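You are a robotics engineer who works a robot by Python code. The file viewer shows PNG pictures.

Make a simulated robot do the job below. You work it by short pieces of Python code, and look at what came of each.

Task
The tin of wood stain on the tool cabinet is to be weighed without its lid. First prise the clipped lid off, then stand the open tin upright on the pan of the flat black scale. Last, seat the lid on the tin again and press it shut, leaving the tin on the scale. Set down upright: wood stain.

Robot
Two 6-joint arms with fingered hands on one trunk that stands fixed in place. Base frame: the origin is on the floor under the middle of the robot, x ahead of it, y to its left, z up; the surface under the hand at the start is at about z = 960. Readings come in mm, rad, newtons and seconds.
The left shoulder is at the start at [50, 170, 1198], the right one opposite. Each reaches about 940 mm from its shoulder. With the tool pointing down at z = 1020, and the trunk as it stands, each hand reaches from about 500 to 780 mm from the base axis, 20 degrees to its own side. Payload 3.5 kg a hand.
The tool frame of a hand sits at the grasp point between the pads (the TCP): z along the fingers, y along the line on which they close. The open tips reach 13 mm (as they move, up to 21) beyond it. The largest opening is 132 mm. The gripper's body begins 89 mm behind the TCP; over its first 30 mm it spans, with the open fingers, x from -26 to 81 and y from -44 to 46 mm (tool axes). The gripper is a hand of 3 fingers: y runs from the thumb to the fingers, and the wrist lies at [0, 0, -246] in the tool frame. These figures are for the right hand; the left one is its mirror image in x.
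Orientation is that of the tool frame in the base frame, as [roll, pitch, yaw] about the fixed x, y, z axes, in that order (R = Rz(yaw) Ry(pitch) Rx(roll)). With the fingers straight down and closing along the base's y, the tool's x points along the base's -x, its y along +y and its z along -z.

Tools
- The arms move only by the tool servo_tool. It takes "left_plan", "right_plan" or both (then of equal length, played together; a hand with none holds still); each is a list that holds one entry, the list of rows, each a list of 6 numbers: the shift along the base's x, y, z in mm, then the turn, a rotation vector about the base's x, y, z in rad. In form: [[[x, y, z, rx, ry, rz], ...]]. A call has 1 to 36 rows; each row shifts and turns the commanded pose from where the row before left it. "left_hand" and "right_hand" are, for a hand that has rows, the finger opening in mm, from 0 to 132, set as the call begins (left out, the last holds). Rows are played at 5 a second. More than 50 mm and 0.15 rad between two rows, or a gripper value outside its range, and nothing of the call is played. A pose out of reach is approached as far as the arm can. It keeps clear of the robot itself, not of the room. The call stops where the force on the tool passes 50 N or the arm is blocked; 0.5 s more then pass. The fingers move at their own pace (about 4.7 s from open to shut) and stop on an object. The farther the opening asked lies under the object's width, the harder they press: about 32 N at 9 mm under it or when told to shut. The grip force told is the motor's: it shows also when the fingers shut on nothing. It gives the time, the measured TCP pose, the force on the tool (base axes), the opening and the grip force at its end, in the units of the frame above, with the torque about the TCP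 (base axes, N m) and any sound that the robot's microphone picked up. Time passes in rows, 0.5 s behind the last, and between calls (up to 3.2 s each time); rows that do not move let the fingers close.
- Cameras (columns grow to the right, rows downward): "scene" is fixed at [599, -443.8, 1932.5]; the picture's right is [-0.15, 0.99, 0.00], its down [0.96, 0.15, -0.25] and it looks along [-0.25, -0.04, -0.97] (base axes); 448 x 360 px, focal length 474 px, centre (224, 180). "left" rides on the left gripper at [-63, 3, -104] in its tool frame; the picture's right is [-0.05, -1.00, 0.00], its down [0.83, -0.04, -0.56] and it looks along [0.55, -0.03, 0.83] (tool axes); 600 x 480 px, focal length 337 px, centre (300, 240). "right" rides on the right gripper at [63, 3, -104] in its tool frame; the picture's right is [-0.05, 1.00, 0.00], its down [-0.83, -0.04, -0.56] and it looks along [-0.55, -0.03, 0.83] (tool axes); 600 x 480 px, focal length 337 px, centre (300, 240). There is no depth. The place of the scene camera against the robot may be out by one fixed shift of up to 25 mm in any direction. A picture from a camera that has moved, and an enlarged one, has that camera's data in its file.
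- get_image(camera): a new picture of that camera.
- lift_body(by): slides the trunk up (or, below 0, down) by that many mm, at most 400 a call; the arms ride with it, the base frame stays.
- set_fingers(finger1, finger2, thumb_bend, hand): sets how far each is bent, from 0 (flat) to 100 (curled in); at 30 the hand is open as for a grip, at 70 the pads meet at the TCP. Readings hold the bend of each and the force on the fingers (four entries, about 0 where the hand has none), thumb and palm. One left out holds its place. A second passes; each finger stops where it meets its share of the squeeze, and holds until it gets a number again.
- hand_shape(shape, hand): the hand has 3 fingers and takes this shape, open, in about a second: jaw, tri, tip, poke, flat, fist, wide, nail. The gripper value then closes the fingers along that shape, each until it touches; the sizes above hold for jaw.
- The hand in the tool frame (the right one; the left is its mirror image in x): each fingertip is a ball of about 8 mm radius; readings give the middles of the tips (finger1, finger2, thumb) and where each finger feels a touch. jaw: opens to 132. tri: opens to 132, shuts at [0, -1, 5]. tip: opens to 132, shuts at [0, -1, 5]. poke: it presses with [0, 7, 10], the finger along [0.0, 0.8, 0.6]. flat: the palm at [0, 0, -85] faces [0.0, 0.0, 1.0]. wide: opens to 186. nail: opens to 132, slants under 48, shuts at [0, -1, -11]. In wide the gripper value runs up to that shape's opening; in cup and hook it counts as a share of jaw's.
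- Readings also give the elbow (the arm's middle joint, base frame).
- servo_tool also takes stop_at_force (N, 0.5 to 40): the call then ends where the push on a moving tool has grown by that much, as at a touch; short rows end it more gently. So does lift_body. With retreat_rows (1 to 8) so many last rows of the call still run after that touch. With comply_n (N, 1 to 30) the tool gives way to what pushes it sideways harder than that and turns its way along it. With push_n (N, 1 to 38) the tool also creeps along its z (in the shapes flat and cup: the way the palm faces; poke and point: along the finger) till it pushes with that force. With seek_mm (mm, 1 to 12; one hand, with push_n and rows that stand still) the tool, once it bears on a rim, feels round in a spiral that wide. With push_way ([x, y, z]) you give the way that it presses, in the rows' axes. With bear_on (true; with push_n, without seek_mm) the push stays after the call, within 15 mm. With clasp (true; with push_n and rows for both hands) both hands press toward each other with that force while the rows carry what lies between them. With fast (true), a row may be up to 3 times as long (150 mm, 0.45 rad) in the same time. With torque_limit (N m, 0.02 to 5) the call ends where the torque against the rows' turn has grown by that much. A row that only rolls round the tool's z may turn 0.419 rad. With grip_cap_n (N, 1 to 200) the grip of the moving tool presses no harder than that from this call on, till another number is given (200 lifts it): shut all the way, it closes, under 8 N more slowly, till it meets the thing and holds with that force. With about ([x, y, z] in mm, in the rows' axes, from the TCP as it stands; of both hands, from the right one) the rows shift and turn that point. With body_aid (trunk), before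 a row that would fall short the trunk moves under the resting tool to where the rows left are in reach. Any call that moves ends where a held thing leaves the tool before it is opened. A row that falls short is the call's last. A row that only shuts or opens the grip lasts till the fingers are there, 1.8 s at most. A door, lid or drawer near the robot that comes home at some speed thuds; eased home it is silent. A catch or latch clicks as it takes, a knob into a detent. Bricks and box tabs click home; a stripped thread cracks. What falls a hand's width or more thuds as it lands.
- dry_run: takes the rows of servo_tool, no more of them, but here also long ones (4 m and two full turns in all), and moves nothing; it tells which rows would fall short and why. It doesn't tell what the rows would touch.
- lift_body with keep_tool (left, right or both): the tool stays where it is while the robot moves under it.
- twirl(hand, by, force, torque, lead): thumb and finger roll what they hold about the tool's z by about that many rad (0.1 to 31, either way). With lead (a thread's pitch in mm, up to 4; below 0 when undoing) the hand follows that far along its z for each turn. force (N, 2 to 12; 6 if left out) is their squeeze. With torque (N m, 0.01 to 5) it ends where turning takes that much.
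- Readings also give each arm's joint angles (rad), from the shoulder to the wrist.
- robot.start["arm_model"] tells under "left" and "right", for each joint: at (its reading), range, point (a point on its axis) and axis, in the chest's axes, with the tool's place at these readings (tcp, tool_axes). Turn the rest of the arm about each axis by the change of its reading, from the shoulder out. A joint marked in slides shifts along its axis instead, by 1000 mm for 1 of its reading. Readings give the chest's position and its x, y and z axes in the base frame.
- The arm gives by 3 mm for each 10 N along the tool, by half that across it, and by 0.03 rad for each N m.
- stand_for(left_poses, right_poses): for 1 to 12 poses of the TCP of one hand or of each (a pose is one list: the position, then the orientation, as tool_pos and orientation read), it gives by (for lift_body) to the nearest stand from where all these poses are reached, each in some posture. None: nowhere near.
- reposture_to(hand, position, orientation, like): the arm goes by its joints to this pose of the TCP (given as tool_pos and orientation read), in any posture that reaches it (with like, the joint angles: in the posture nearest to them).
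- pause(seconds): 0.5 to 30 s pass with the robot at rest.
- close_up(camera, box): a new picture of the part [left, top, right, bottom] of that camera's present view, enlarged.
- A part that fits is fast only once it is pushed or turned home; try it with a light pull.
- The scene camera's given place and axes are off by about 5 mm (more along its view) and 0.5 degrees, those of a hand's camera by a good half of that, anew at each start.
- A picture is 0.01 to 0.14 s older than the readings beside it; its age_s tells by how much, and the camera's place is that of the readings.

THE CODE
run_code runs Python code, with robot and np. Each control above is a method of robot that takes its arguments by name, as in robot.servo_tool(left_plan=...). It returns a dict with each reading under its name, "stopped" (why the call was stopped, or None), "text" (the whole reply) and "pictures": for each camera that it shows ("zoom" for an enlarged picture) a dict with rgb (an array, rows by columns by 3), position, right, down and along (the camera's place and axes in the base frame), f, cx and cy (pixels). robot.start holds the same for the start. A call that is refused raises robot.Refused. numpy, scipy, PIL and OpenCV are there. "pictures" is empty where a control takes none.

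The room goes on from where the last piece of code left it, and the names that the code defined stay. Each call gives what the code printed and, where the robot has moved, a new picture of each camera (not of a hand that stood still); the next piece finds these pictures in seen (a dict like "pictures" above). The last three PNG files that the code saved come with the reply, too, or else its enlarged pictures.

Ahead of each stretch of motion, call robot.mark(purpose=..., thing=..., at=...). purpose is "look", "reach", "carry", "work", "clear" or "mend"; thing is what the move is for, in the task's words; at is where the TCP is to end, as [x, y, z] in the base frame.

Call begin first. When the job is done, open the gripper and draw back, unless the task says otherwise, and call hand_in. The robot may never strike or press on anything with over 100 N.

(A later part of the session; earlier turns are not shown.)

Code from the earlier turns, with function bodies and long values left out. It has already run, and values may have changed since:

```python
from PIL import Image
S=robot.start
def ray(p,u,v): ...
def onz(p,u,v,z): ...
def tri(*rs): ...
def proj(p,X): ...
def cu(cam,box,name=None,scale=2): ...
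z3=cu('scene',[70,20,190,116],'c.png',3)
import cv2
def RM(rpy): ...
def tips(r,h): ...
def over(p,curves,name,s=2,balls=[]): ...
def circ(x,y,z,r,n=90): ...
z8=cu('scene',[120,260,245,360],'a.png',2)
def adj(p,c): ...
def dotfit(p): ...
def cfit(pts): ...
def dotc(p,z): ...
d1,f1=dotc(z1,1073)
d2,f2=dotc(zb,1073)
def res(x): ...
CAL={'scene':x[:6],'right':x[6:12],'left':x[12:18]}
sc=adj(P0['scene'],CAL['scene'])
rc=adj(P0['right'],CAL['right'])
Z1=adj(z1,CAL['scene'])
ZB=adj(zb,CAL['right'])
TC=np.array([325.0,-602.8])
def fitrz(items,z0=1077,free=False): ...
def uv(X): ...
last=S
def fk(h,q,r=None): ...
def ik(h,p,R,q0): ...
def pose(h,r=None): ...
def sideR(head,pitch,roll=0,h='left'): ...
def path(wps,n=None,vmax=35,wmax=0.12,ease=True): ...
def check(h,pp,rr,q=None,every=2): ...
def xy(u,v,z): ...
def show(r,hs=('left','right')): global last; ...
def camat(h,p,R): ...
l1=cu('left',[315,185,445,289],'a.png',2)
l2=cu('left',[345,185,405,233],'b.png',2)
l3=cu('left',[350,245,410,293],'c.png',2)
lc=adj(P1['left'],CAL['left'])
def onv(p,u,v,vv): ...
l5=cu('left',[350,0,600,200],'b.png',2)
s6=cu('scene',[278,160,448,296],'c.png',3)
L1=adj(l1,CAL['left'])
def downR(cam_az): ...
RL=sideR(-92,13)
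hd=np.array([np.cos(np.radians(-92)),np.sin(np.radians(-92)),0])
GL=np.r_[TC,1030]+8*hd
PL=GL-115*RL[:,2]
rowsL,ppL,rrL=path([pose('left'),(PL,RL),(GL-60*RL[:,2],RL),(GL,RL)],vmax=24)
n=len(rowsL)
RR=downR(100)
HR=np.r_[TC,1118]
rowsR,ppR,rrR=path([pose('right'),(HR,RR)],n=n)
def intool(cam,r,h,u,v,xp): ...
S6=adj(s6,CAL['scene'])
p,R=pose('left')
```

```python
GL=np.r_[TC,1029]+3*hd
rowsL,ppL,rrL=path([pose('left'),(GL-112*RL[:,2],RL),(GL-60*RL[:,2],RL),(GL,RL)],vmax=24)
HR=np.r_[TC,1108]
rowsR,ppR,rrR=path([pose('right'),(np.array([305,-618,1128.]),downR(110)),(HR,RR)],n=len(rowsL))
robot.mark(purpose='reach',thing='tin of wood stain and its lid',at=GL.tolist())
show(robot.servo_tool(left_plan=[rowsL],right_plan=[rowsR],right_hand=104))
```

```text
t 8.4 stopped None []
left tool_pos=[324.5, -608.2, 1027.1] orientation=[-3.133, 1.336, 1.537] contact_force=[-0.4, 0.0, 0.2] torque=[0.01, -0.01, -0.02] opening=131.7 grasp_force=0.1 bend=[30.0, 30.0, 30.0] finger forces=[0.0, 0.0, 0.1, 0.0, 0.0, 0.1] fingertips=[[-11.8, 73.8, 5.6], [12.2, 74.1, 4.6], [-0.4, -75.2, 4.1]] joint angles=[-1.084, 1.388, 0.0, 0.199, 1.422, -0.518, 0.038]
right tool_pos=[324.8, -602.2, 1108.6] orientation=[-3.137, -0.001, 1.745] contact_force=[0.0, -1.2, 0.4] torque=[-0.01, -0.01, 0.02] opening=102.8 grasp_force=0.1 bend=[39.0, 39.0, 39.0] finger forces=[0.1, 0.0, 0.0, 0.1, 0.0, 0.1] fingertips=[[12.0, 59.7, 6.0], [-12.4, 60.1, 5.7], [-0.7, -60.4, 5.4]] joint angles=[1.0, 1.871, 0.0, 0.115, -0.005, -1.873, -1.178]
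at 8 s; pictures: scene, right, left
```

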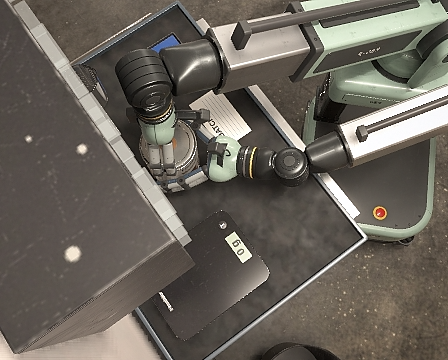

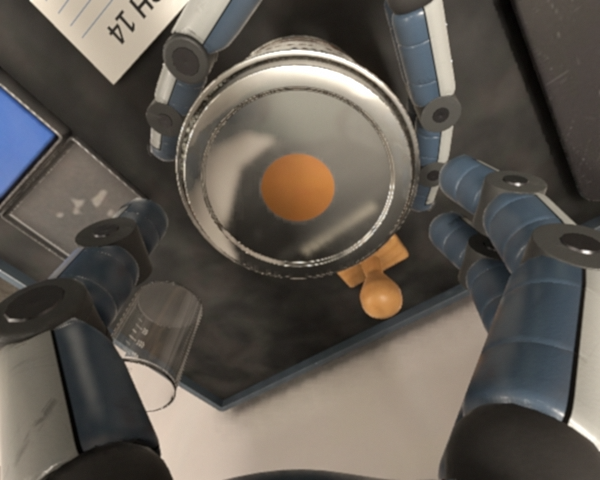

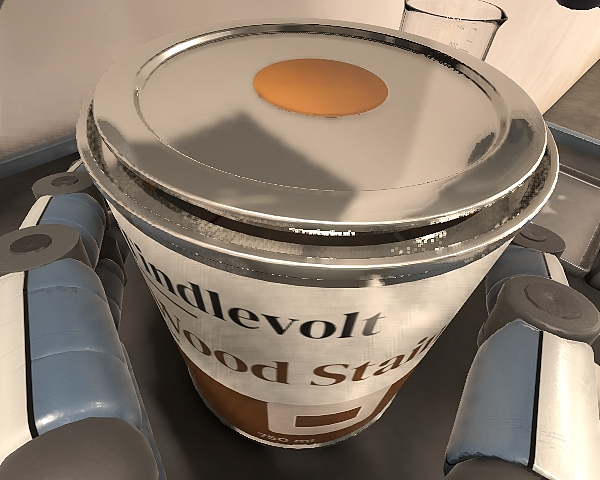

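```python
P2=dict(seen);R2=last
def dot3(p,r0=None,z=None):
    pts=dotfit(p)
    f=cfit(np.array([onz(p,u,v,z) for u,v in pts]))
    if r0 is None: return f
    o=p['position'];k=r0/f[2];return o+(np.array([f[0],f[1],z])-o)*k,f[3]
ra=adj(cu('right',[160,60,440,284],'a.png'),CAL['right']);la=adj(cu('left',[220,20,420,180]),CAL['left'])
for z in (1075,1077,1079): print(z,np.array(dot3(ra,None,z)),np.array(dot3(la,None,z)),np.array(dot3(ZB,None,z)),np.array(dot3(Z1,None,z)))
lb=cu('left',[60,70,260,230],'b.png');lb2=cu('left',[230,170,430,330],'c.png')
```

```text
1075 [ 331.122 -597.384   10.923    2.584] [ 324.451 -611.078   14.171    2.938] [ 326.888 -601.989   16.101    0.113] [ 324.219 -602.94    16.109    0.105]
1077 [ 330.944 -596.537   10.765    2.546] [ 324.784 -606.415   13.42     2.782] [ 325.224 -602.753   15.942    0.112] [ 324.841 -602.572   16.072    0.105]
1079 [ 330.767 -595.69    10.606    2.509] [ 325.117 -601.751   12.669    2.627] [ 323.561 -603.517   15.784    0.111] [ 325.463 -602.204   16.034    0.104]
at 8 s; pictures: a.png, b.png, c.png
```

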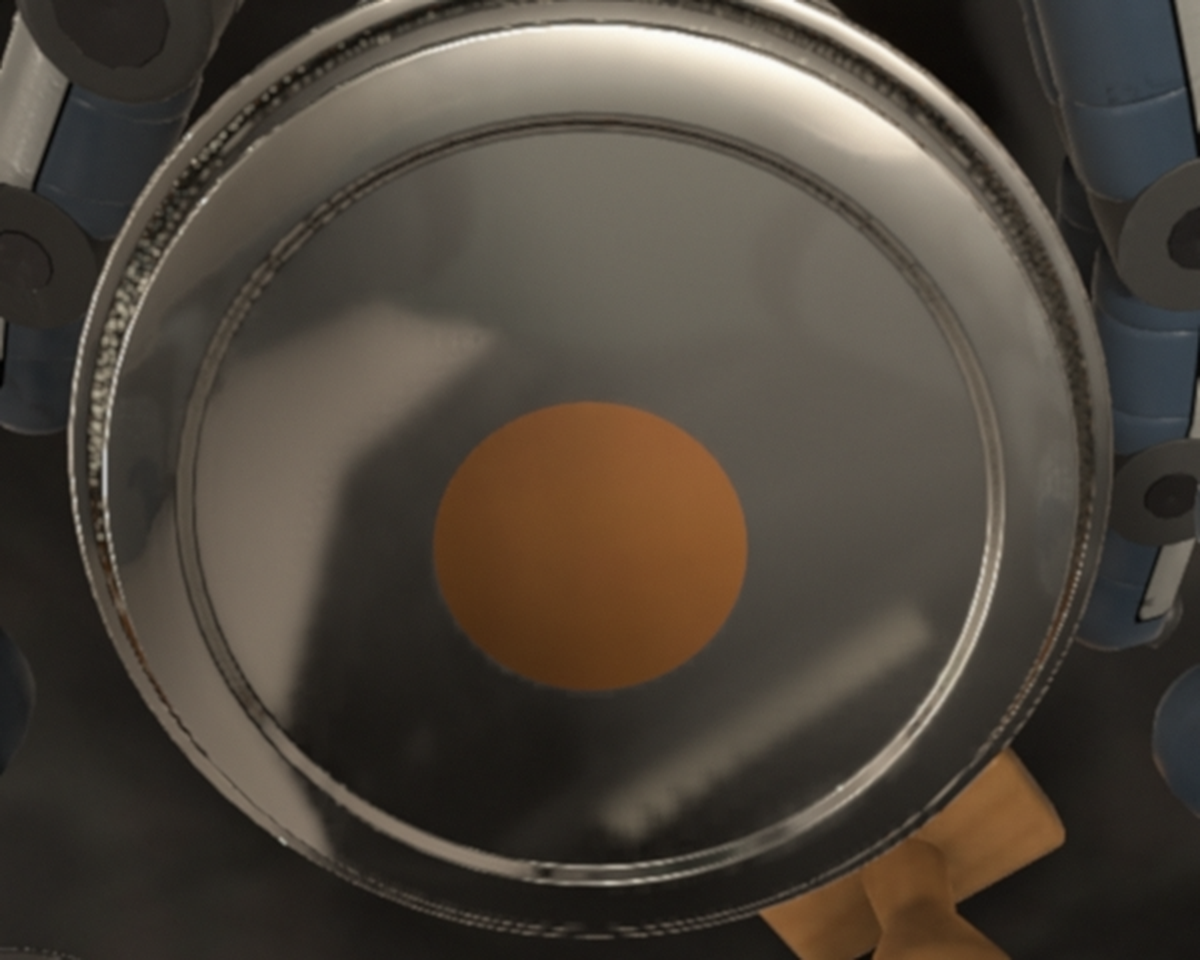

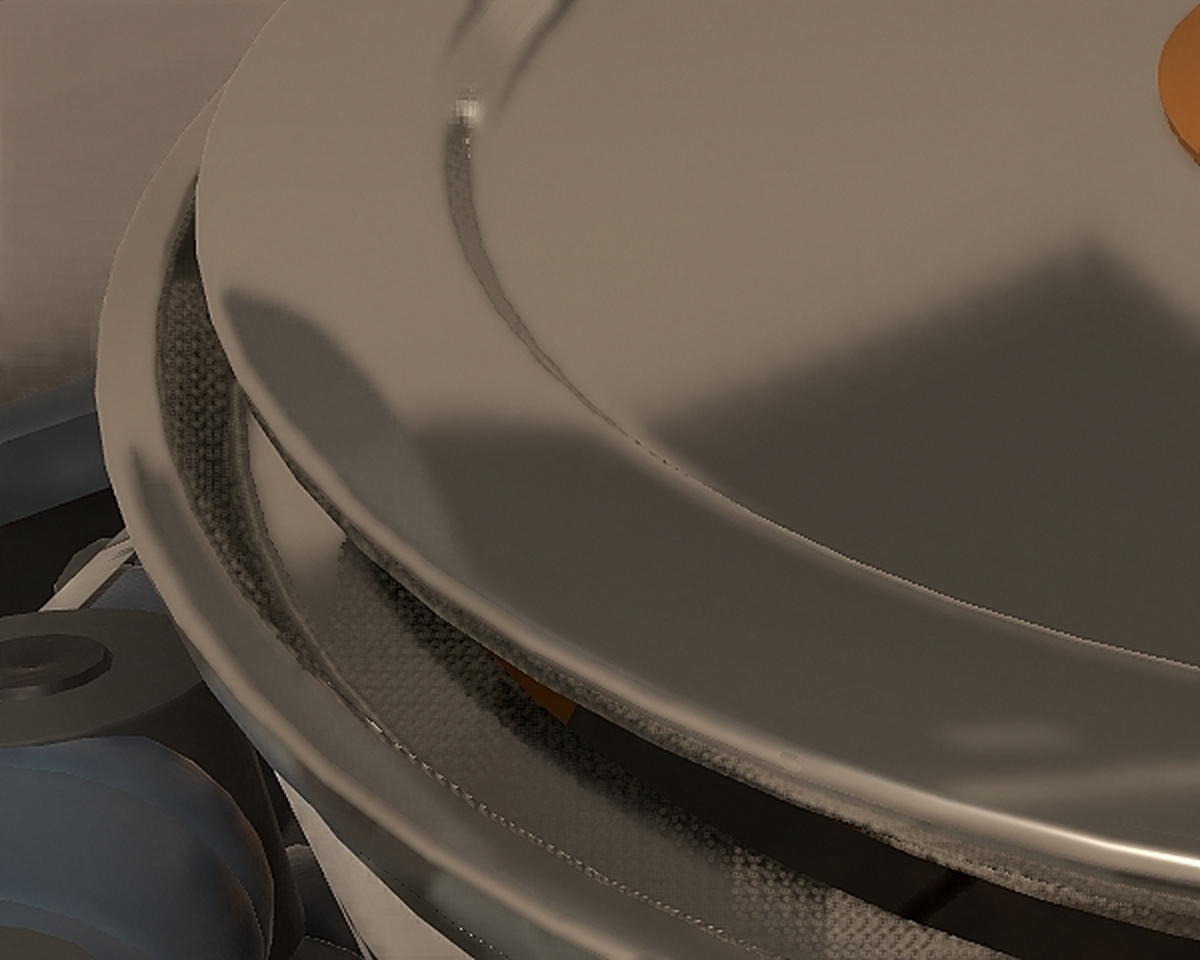

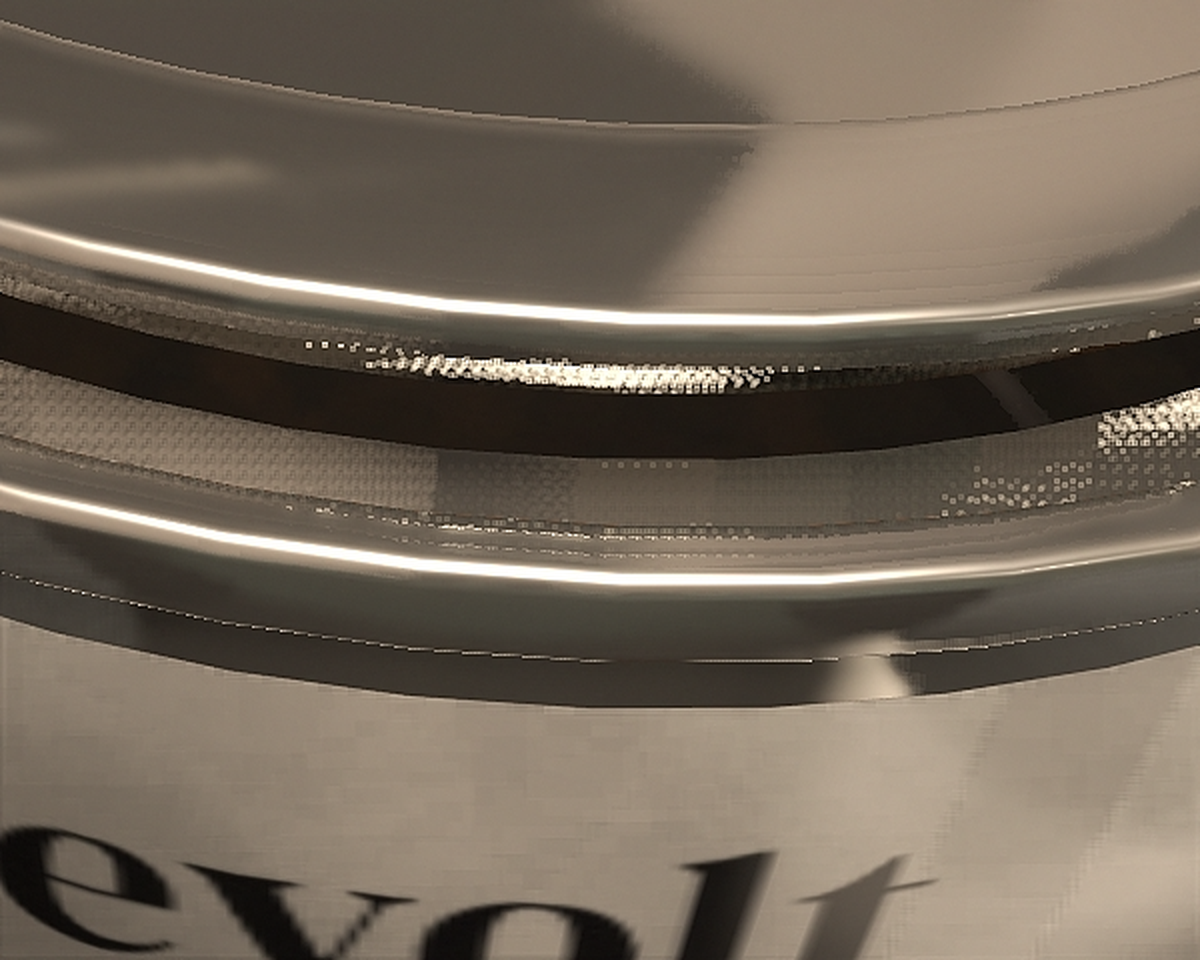

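```python
def dotfit(p):
    h=cv2.cvtColor(cv2.GaussianBlur(np.ascontiguousarray(p['rgb']),(3,3),0),cv2.COLOR_RGB2HSV)
    m=((h[...,1]>110)&(h[...,2]>60)&(h[...,0]<22)).astype(np.uint8)
    cs,_=cv2.findContours(m,cv2.RETR_EXTERNAL,cv2.CHAIN_APPROX_NONE)
    return max(cs,key=cv2.contourArea)[:,0,:]+0.5
for z in (1075,1077,1079): print(z,np.array(dot3(ra,None,z)),np.array(dot3(la,None,z)))
print(dot3(ra,16.05,1077),dot3(la,16.05,1077))
lc2=adj(P2['left'],CAL['left']);LB=adj(lb,CAL['left']);LB2=adj(lb2,CAL['left'])
cL=dot3(la,16.05,1077)[0]
def silh(p,u,v,c):
    o,dd=ray(p,u,v);t=((c[:2]-o[:2])@dd[:2])/(dd[:2]@dd[:2]);X=o+t*dd;return np.linalg.norm(X[:2]-c[:2]),X[2]
def oncyl(p,u,v,c,r):
    o,dd=ray(p,u,v);w=o[:2]-c[:2];A=dd[:2]@dd[:2];B=w@dd[:2];C=w@w-r*r;t=(-B-np.sqrt(B*B-A*C))/A;return (o+t*dd)[2]
print('flange',[np.round(silh(LB,u/2,v/2,cL),1) for u,v in [(196,220),(203,150),(225,88),(260,30)]])
print('rim',[np.round(silh(LB,u/2,v/2,cL),1) for u,v in [(130,545),(110,480),(96,380),(110,280)]])
print('flange',[np.round(silh(lc2,u,v,cL),1) for u,v in [(547,135),(545,150),(540,163)]], 'rim',[np.round(silh(lc2,u,v,cL),1) for u,v in [(559,160),(556,182),(548,198)]])
print('flange top/bot',oncyl(LB2,350,315/2,cL,49.3),oncyl(LB2,350,394/2,cL,49.3),'rim top',oncyl(LB2,350,575/2,cL,53.6),oncyl(LB2,350,660/2,cL,53.9))
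s7=cu('scene',[100,20,250,140],'a.png',3)
s8=cu('scene',[220,100,370,220],'b.png',2)
```

```text
1075 [ 325.552 -603.106   16.298    0.066] [ 320.805 -615.28    18.476    0.199]
1077 [ 325.455 -602.176   16.062    0.065] [ 321.331 -610.393   17.498    0.189]
1079 [ 325.358 -601.246   15.825    0.064] [ 321.857 -605.507   16.519    0.178]
(array([ 325.45 , -602.13 , 1077.099]), np.float64(0.06500229913279142)) (array([ 322.109, -603.166, 1079.958]), np.float64(0.188739734043649))
flange [array([  47.3, 1084.3]), array([  46.5, 1085.9]), array([  45.4, 1087.1]), array([  44. , 1088.2])]
rim [array([  52.4, 1077.5]), array([  52.1, 1079.4]), array([  51.3, 1081.9]), array([  50., 1084.])]
flange [array([  46.5, 1085.9]), array([  47.5, 1083.9]), array([  48. , 1081.7])] rim [array([  50.1, 1084. ]), array([  51.6, 1081.2]), array([  52.1, 1078.3])]
flange top/bot 1082.9207396038646 1080.4753080138994 rim top 1079.4185532933877 1076.7909749983123
at 8 s; pictures: a.png, b.png
```

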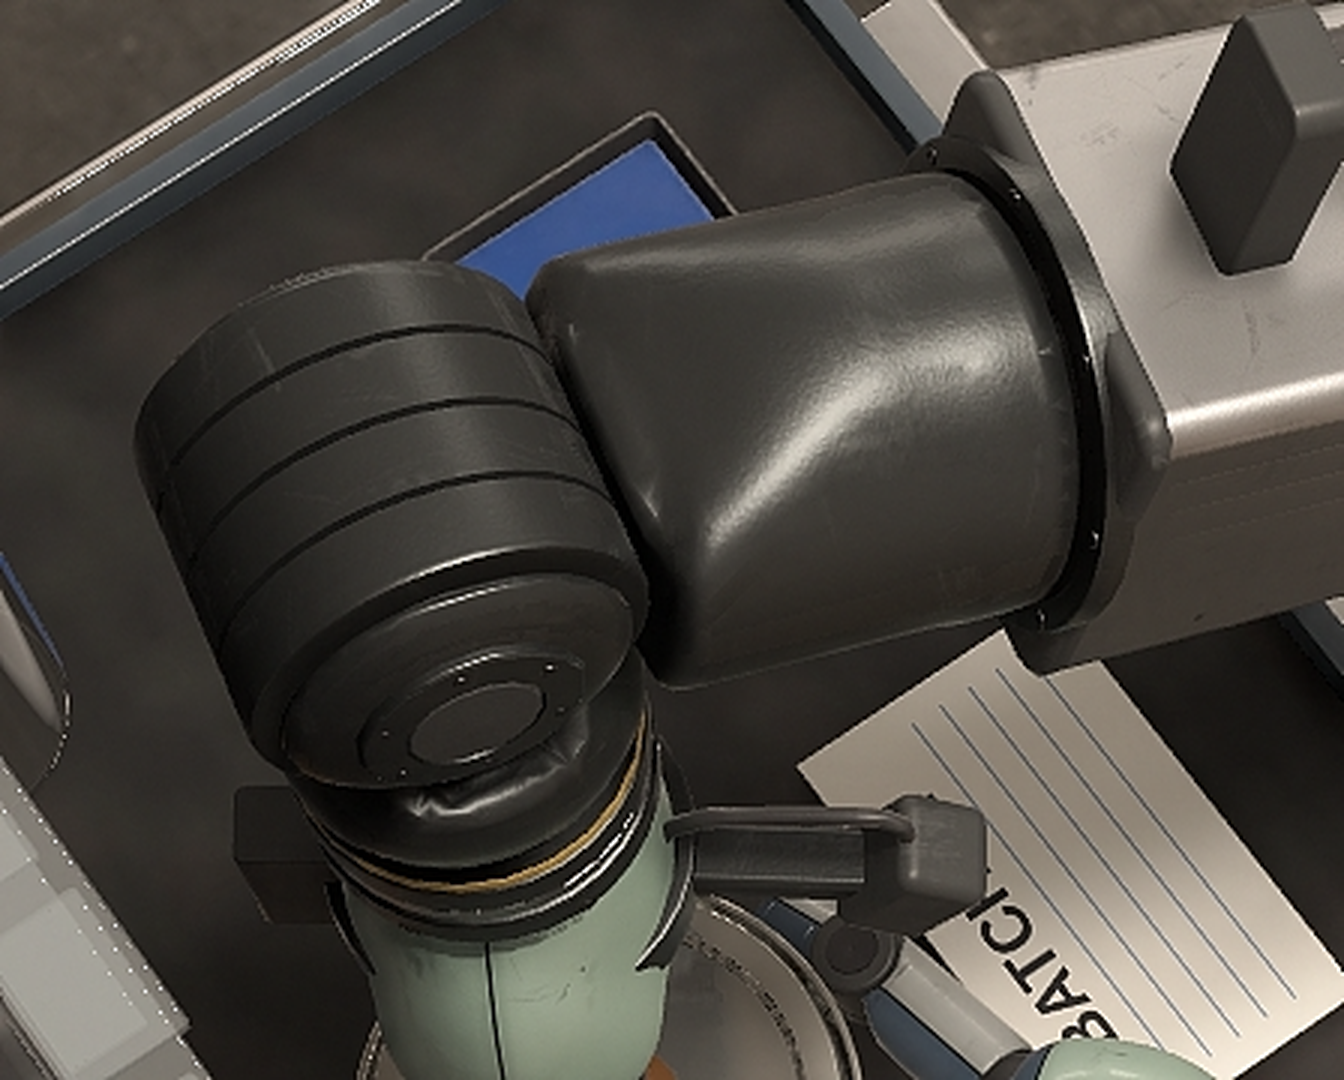

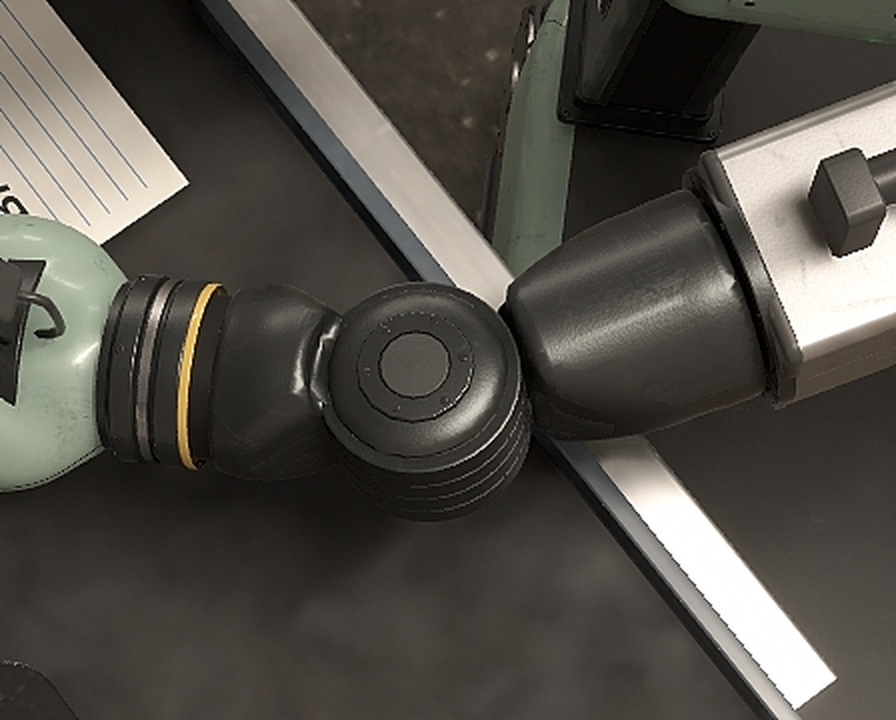

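```python
S7=adj(s7,CAL['scene']);wr=pose('right')[0]-246*pose('right')[1][:,2]
print('half width',np.linalg.norm(onz(S7,478/3,722/3,wr[2])-wr))
robot.mark(purpose='reach',thing='tin of wood stain',at=GL.tolist())
show(robot.servo_tool(left_plan=[[[0]*6]*2],left_hand=90))
ra=adj(cu('right',[160,60,440,284]),CAL['right']);la=adj(cu('left',[220,20,420,180]),CAL['left'])
print(dot3(ra,16.05,1077),dot3(la,16.05,1077));print(last['text'])
```

```text
half width 36.31363461899775
t 11.0 stopped None []
left tool_pos=[324.7, -608.0, 1028.4] orientation=[-3.139, 1.337, 1.533] contact_force=[-0.5, -1.0, -0.7] torque=[-0.05, -0.04, 0.0] opening=95.8 grasp_force=20.3 bend=[42.0, 41.0, 41.0] finger forces=[11.2, 12.6, 0.0, 0.0, 24.0, 0.1] fingertips=[[-12.2, 53.9, 5.0], [12.2, 56.2, 5.8], [0.2, -58.5, 4.6]] joint angles=[-1.084, 1.388, 0.0, 0.199, 1.424, -0.518, 0.037]
right tool_pos=[324.8, -602.0, 1108.8] orientation=[-3.137, -0.001, 1.745] contact_force=[-0.9, 0.7, 0.5] torque=[-0.02, 0.01, 0.01] opening=102.8 grasp_force=0.1 bend=[39.0, 39.0, 39.0] finger forces=[0.1, 0.0, 0.0, 0.0, 0.1, 0.1] fingertips=[[12.0, 59.7, 6.0], [-12.4, 60.1, 5.7], [-0.7, -60.4, 5.4]] joint angles=[1.0, 1.871, 0.0, 0.115, -0.005, -1.874, -1.178]
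(array([ 325.557, -602.01 , 1077.221]), np.float64(0.06812313128560199)) (array([ 322.121, -603.206, 1079.932]), np.float64(0.18714307215650192))
t: 11.0
left_tool_pos: [324.7, -608.0, 1028.4]
left_orientation: [-3.139, 1.337, 1.533]
left_contact_force: [-0.5, -1.0, -0.7]
left_mean force: [-0.2, -0.27, -0.2]
left_torque: [-0.05, -0.04, 0.0]
left_opening: 95.8
left_grasp_force: 20.3
left_shape: jaw
left_bend: [42.0, 41.0, 41.0]
left_finger forces: [11.2, 12.6, 0.0, 0.0, 24.0, 0.1]
left_fingertips: [[-12.2, 53.9, 5.0], [12.2, 56.2, 5.8], [0.2, -58.5, 4.6]]
left_touch: [[-11.4, 50.5, 3.0], [12.4, 51.4, 1.7], [0.2, -54.2, -7.9]]
left_joint angles: [-1.084, 1.388, 0.0, 0.199, 1.424, -0.518, 0.037]
left_elbow: [286.1, -281.7, 1105.2]
right_tool_pos: [324.8, -602.0, 1108.8]
right_orientation: [-3.137, -0.001, 1.745]
right_contact_force: [-0.9, 0.7, 0.5]
right_mean force: [-0.01, 0.07, -0.1]
right_torque: [-0.02, 0.01, 0.01]
right_opening: 102.8
right_grasp_force: 0.1
right_shape: jaw
right_bend: [39.0, 39.0, 39.0]
right_finger forces: [0.1, 0.0, 0.0, 0.0, 0.1, 0.1]
right_fingertips: [[12.0, 59.7, 6.0], [-12.4, 60.1, 5.7], [-0.7, -60.4, 5.4]]
right_joint angles: [1.0, 1.871, 0.0, 0.115, -0.005, -1.874, -1.178]
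right_elbow: [275.7, -516.3, 1326.8]
left joints allow a turn about the tool's z of: [2.967, -2.967]
trunk travel left (down, up): [-683.0, 27.0]
chest position: [-0.9, -1.7, 1196.8]
chest axes: [[1.0, 0.0, 0.0003], [0.0, 1.0, 0.0014], [-0.0003, -0.0014, 1.0]]
at 11 s; pictures: scene, left, 037_zoom.png, 038_zoom.png
```

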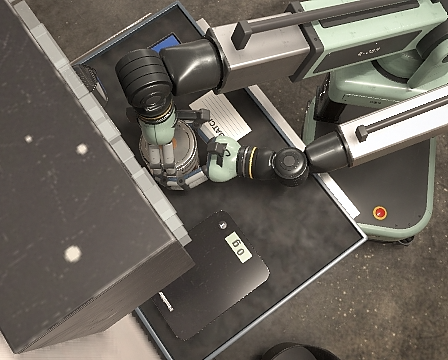

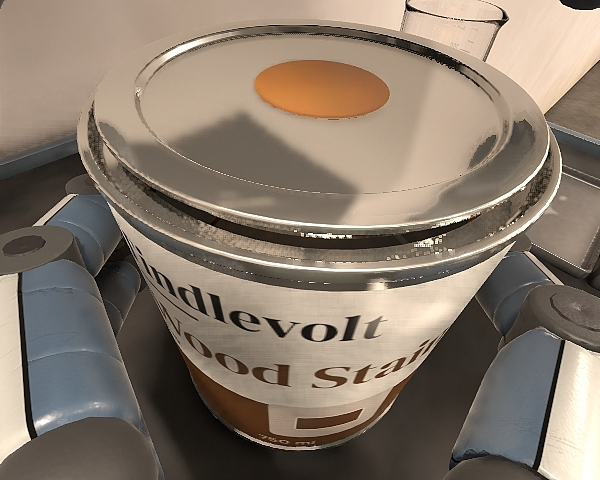

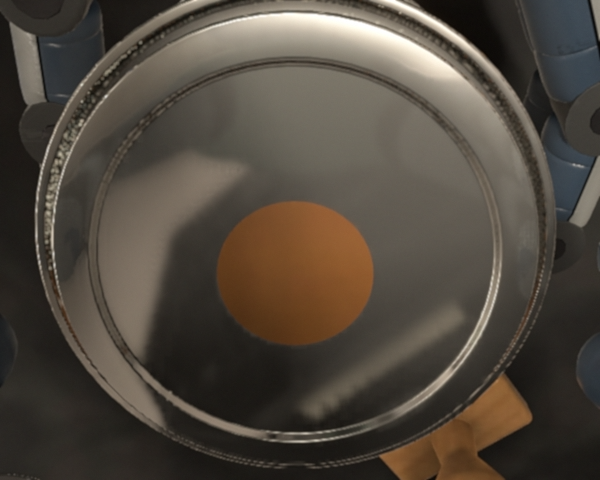

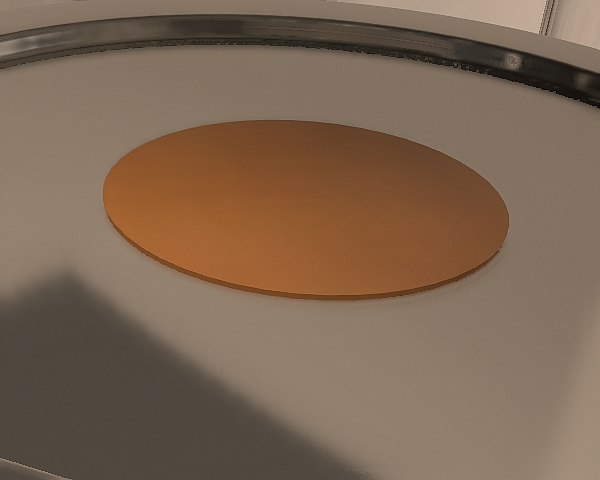

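```python
def show(r,hs=('left','right')):
    global last; last=r
    std=set(S.keys())
    print('t',r['t'],'stopped',r['stopped'],{k:r[k] for k in r if k not in std and 'allow' not in k})
    for h in hs:
        print(h,*[f"{k}={r.get(h+'_'+k)}" for k in ['tool_pos','orientation','contact_force','torque','opening','grasp_force','finger forces','fingertips']])
Z6=[0.]*6
robot.mark(purpose='reach',thing='lid',at=[324.1,-602.3,1088])
rows=[[-0.4,-0.2,-5,0,0,0],[-0.3,-0.1,-5,0,0,0],[0,0,-4,0,0,0],[0,0,-2,0,0,0]]+[[0,0,-0.8,0,0,0]]*11
show(robot.servo_tool(right_plan=[rows],right_hand=99,stop_at_force=3))
```

```text
t 14.4 stopped None {'left_touch': [[-11.2, 50.2, 3.3], [12.4, 50.7, 1.8], [-0.2, -54.4, -7.8]], 'right_touch': [[9.1, 51.4, 7.2], [-10.9, 51.1, 6.2], [-0.9, -51.8, 4.4]]}
left tool_pos=[324.8, -608.0, 1028.4] orientation=[-3.139, 1.339, 1.535] contact_force=[0.5, -1.3, -1.1] torque=[0.0, -0.01, 0.03] opening=95.8 grasp_force=20.8 finger forces=[10.4, 12.1, 0.0, 0.1, 22.6, 0.0] fingertips=[[-12.2, 53.9, 5.0], [12.2, 56.2, 5.8], [0.2, -58.5, 4.6]]
right tool_pos=[324.1, -600.7, 1083.9] orientation=[-3.137, -0.001, 1.745] contact_force=[0.0, 0.0, 1.7] torque=[-0.03, 0.01, 0.02] opening=98.9 grasp_force=0.1 finger forces=[0.6, 0.7, 0.0, 0.1, 1.9, 0.0] fingertips=[[12.6, 58.7, 4.8], [-11.2, 58.0, 4.5], [-0.4, -59.3, 4.5]]
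at 14 s; pictures: scene, right
```

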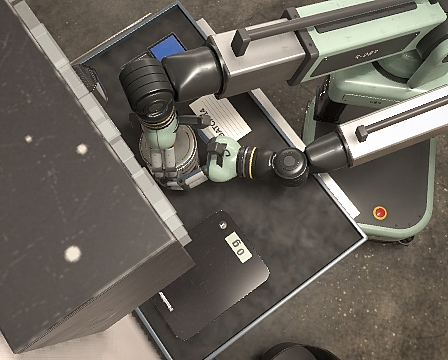

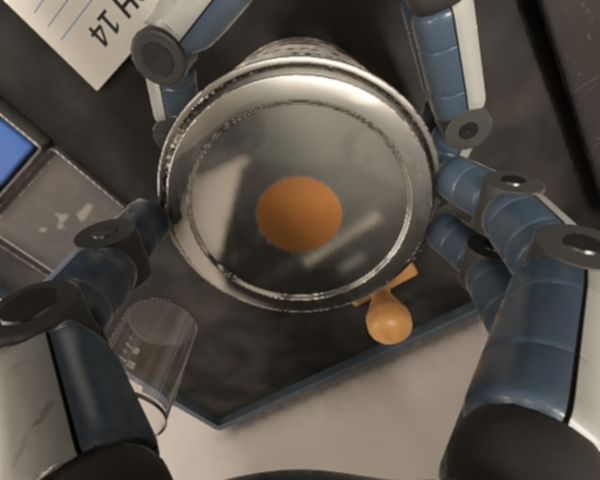

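```python
g=robot.get_image(camera='left');Image.fromarray(g['pictures']['left']['rgb']).resize((1200,960),Image.LANCZOS).save('a.png')
ra=adj(cu('right',[120,70,500,374],'b.png'),CAL['right'])
la=adj(cu('left',[220,20,420,180]),CAL['left'])
ra=adj(cu('right',[220,150,380,278]),CAL['right'])
print(dot3(ra,16.05,1077),dot3(la,16.05,1077))
cu('left',[450,40,600,200],'c.png');print(last['chest position'],last['chest axes'])
```

```text
(array([ 323.832, -602.507, 1077.262]), np.float64(0.03956799112668421)) (array([ 322.12 , -603.284, 1079.869]), np.float64(0.17844145173367423))
[-1.0, -1.6, 1196.9] [[1.0, 0.0, 0.0003], [0.0, 1.0, 0.0013], [-0.0003, -0.0013, 1.0]]
at 14 s; pictures: a.png, b.png, c.png
```

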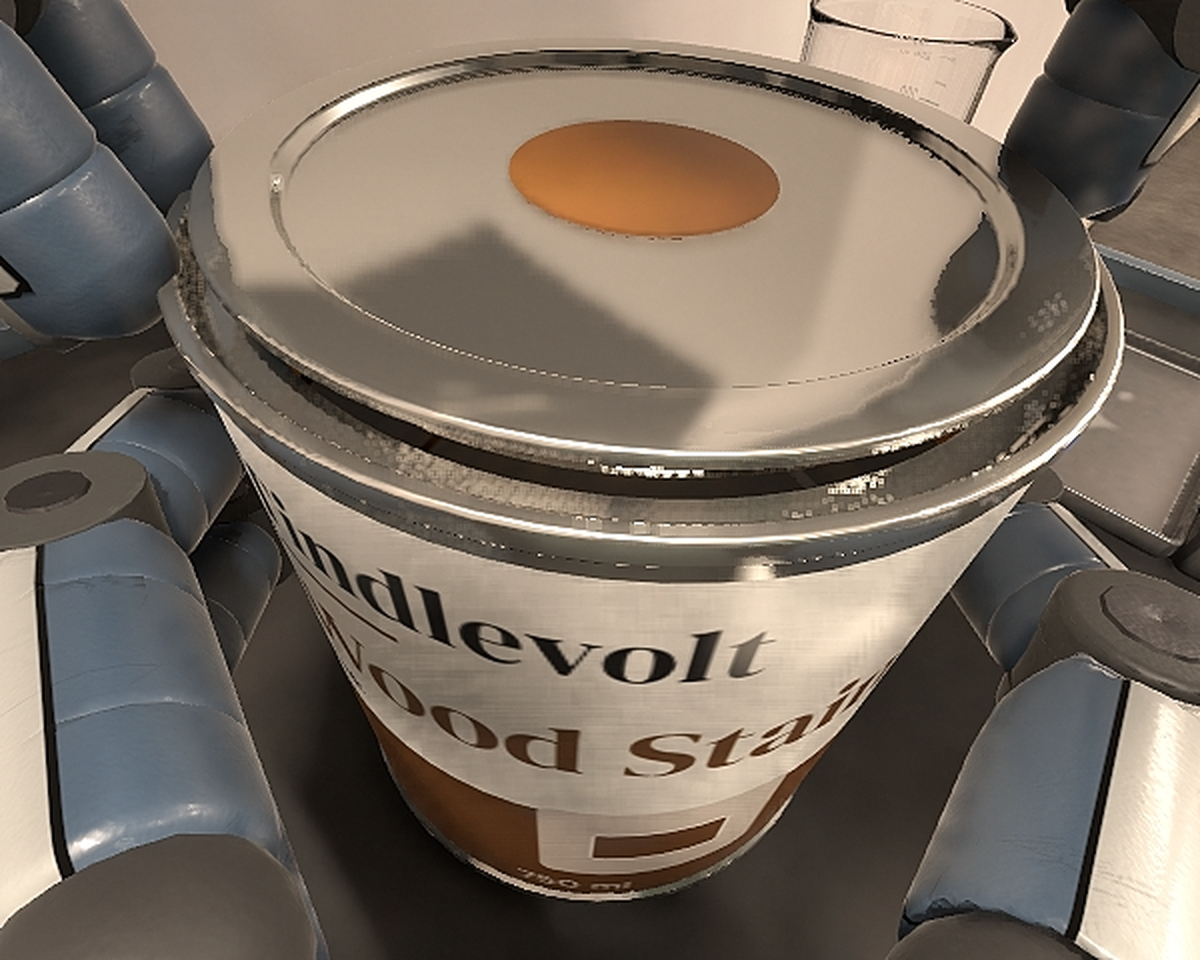

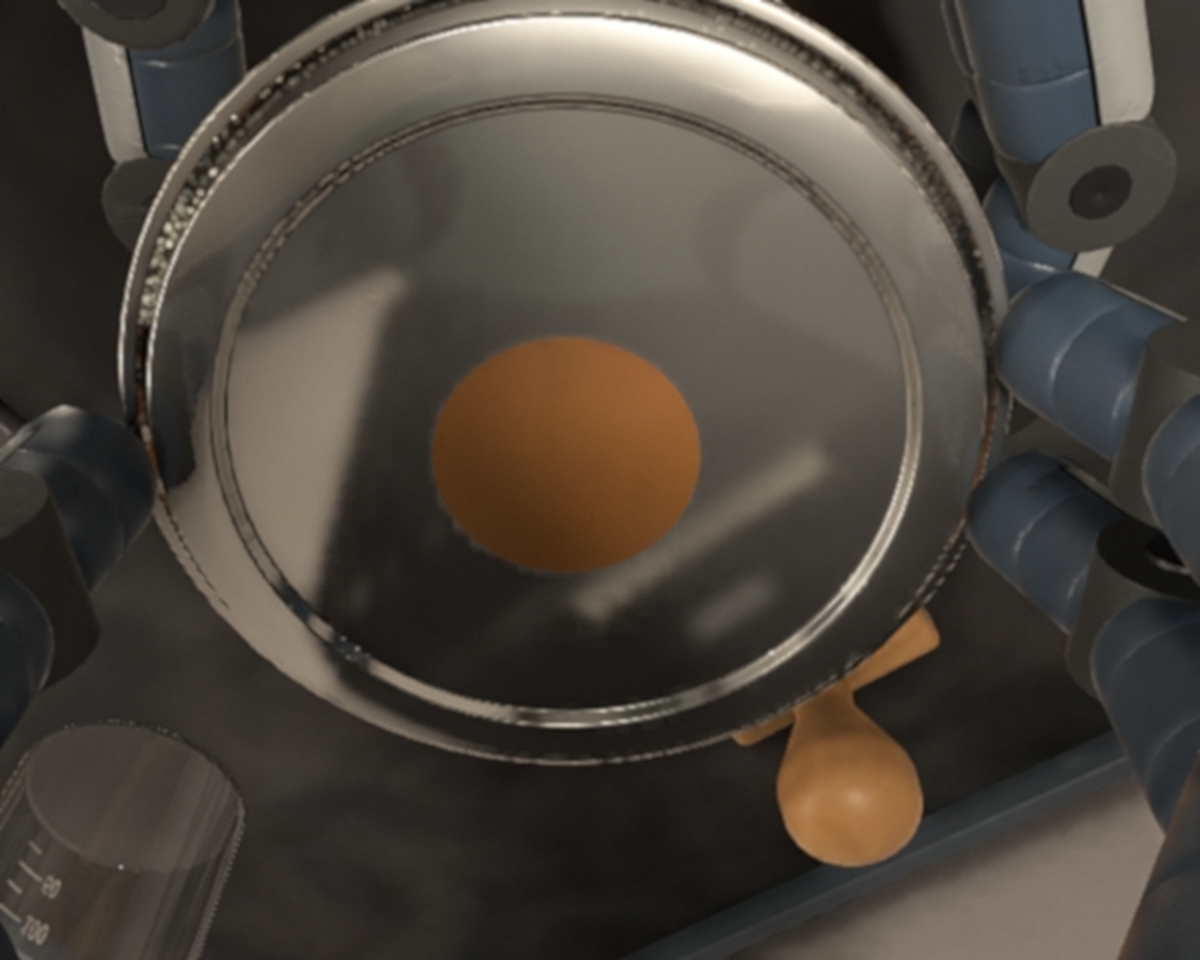

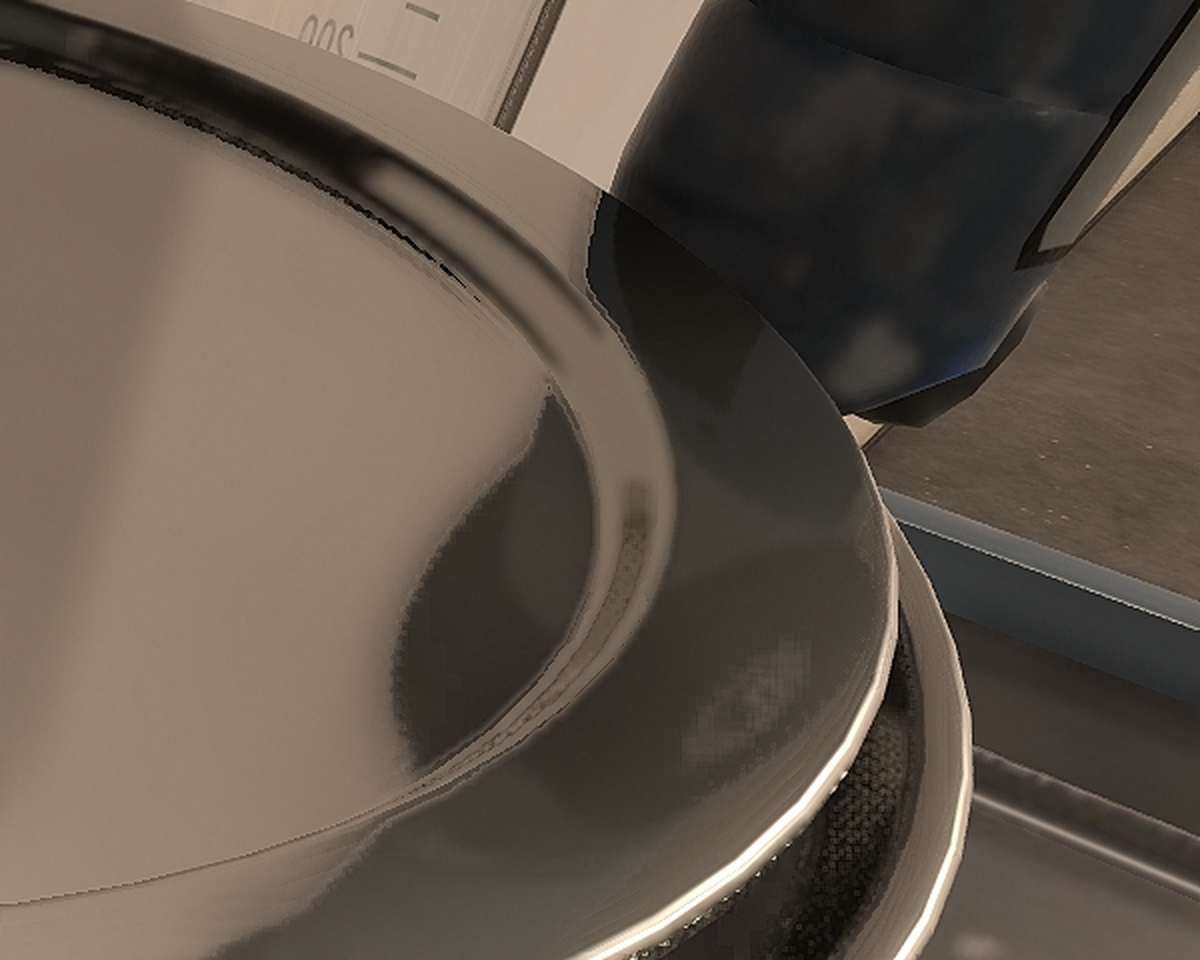

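```python
robot.mark(purpose='reach',thing='lid',at=[323.8,-602.3,1088.2])
show(robot.servo_tool(right_plan=[[[-0.2,-1.0,2.8,0,0,0],[-0.1,-0.6,1.5,0,0,0],Z6]],left_plan=[[Z6]*3],right_hand=92,left_hand=80))
cu('left',[0,40,200,200],'c.png');ra=adj(cu('right',[120,70,500,374],'b.png'),CAL['right'])
```

```text
t 15.5 stopped None {'left_touch': [[-11.1, 49.9, 4.1], [12.0, 52.3, 1.7], [-0.2, -53.4, -7.4]], 'right_touch': [[10.7, 50.7, 5.7], [-10.5, 51.5, 6.4], [-1.2, -52.7, 6.4]]}
left tool_pos=[324.6, -608.4, 1028.7] orientation=[3.137, 1.337, 1.525] contact_force=[-0.5, -2.8, -0.9] torque=[0.01, -0.07, -0.04] opening=95.1 grasp_force=31.9 finger forces=[16.0, 17.2, 0.0, 0.0, 33.6, 0.0] fingertips=[[-12.2, 53.9, 5.0], [12.2, 56.2, 5.8], [-0.4, -57.8, 3.9]]
right tool_pos=[323.8, -601.9, 1086.8] orientation=[-3.13, -0.003, 1.748] contact_force=[-0.4, 2.6, -0.6] torque=[-0.02, 0.2, -0.02] opening=95.0 grasp_force=13.0 finger forces=[8.0, 7.9, 0.1, 0.1, 14.8, 0.0] fingertips=[[11.9, 56.1, 5.1], [-12.0, 55.7, 5.5], [-0.4, -56.4, 4.2]]
at 15 s; pictures: scene, right, c.png, b.png
```

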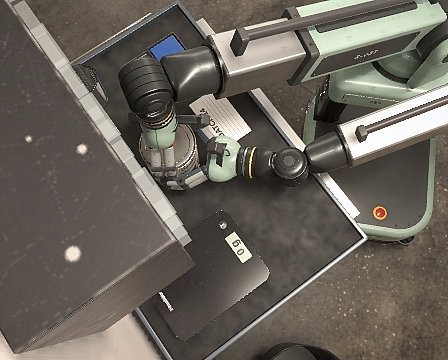

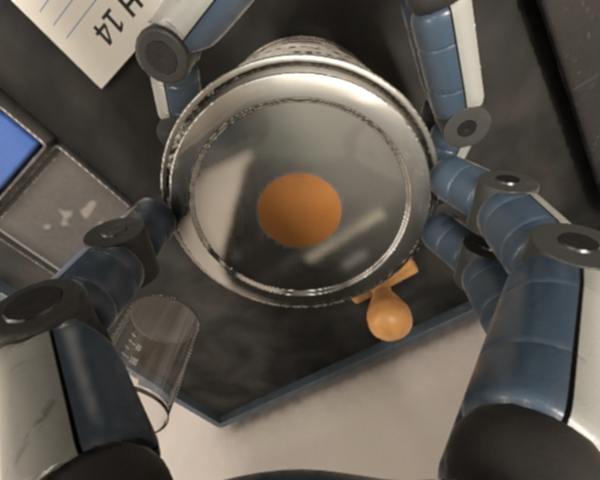

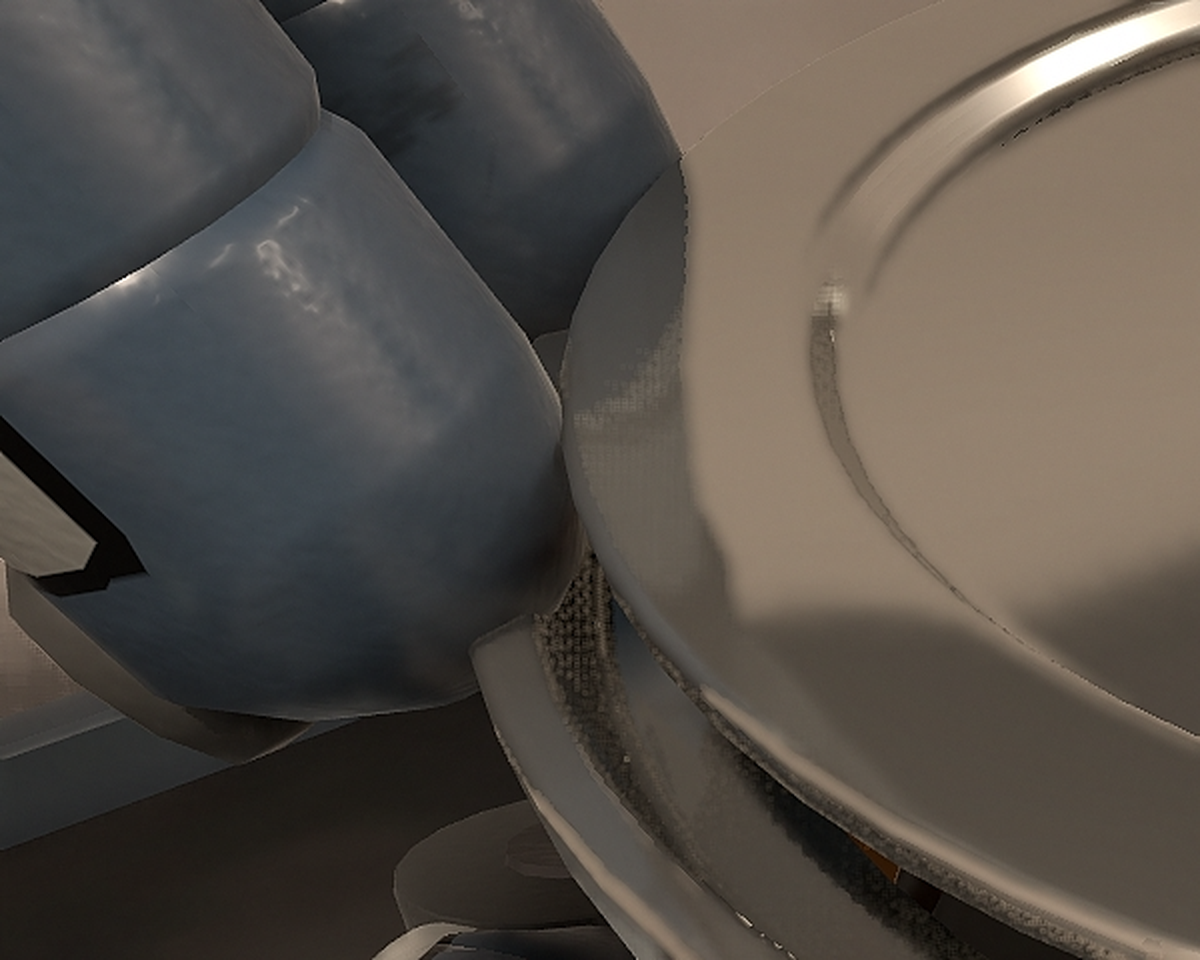

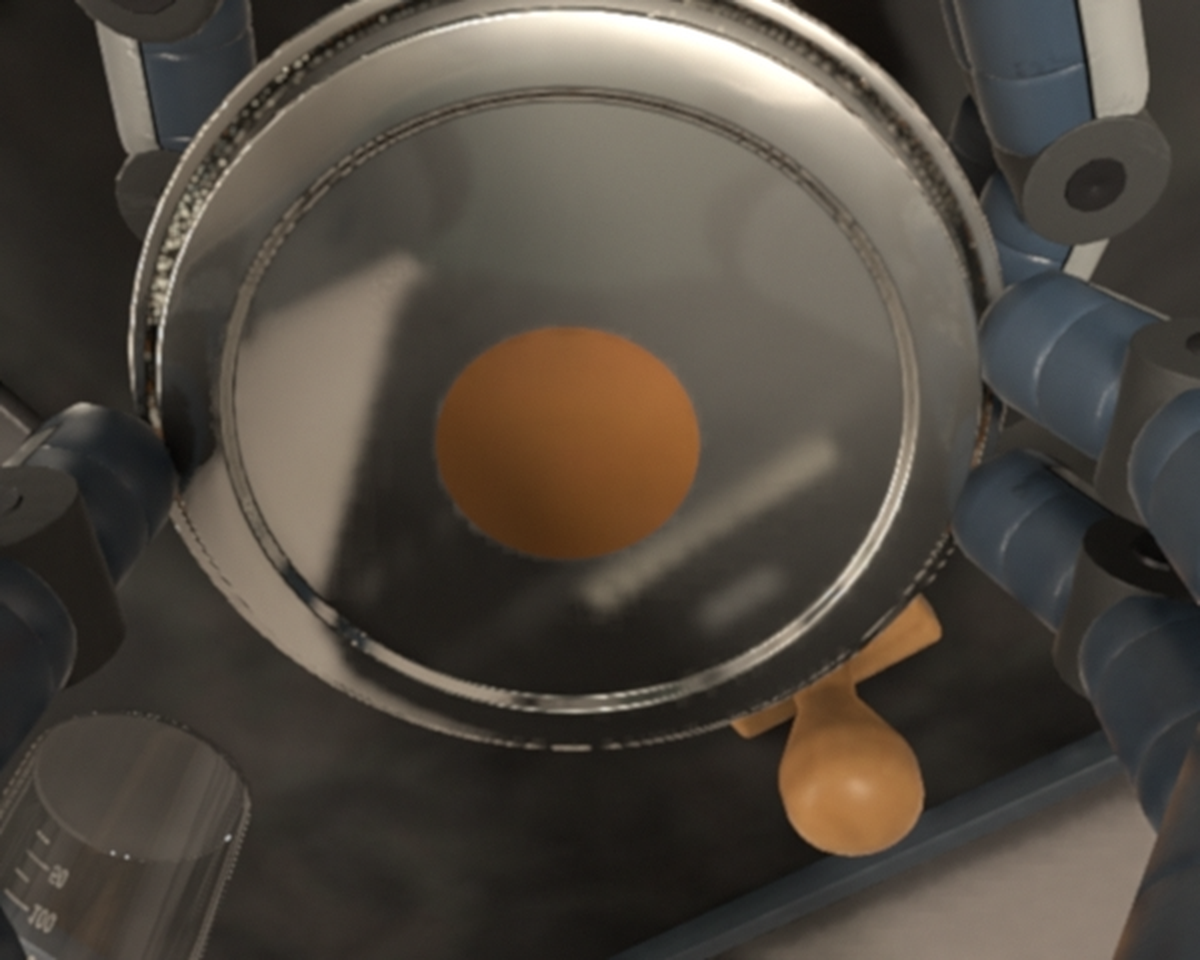

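```python
lz=adj(cu('left',[0,40,200,200]),CAL['left']);la=adj(cu('left',[220,20,420,180]),CAL['left'])
cL=dot3(la,16.05,1077)[0];print(cL)
ra=adj(cu('right',[220,150,380,278]),CAL['right']);cR=dot3(ra,16.05,1077)[0];print(cR)
def ballsil(p,X,r):
    dd=X-p['position'];L=np.linalg.norm(dd);dd/=L;a_=np.cross(dd,[0,0,1]);a_/=np.linalg.norm(a_);b_=np.cross(dd,a_)
    t=np.linspace(0,2*np.pi,120);rr=r/np.sqrt(1-(r/L)**2);return X+rr*(np.outer(np.cos(t),a_)+np.outer(np.sin(t),b_))
T=tips(last,'right');off=np.r_[(cL-cR)[:2],0]
over(lz,[ballsil(lz,T[0]+off,8),ballsil(lz,T[0]+off+[0,0,2.6],8),circ(cL[0],cL[1],cL[2]+2.4,49.3,400),circ(cL[0],cL[1],cL[2]-0.8,53.7,400)],'a.png',2)
lz=adj(cu('left',[450,10,600,130]),CAL['left'])
over(lz,[ballsil(lz,T[2]+off,8),ballsil(lz,T[2]+off+[0,0,2.6],8),circ(cL[0],cL[1],cL[2]+2.4,49.3,400),circ(cL[0],cL[1],cL[2]-0.8,53.7,400)],'b.png',2)
```

```text
[ 323.025 -603.524 1080.476]
[ 324.694 -602.309 1077.321]
at 15 s; pictures: a.png, b.png
```

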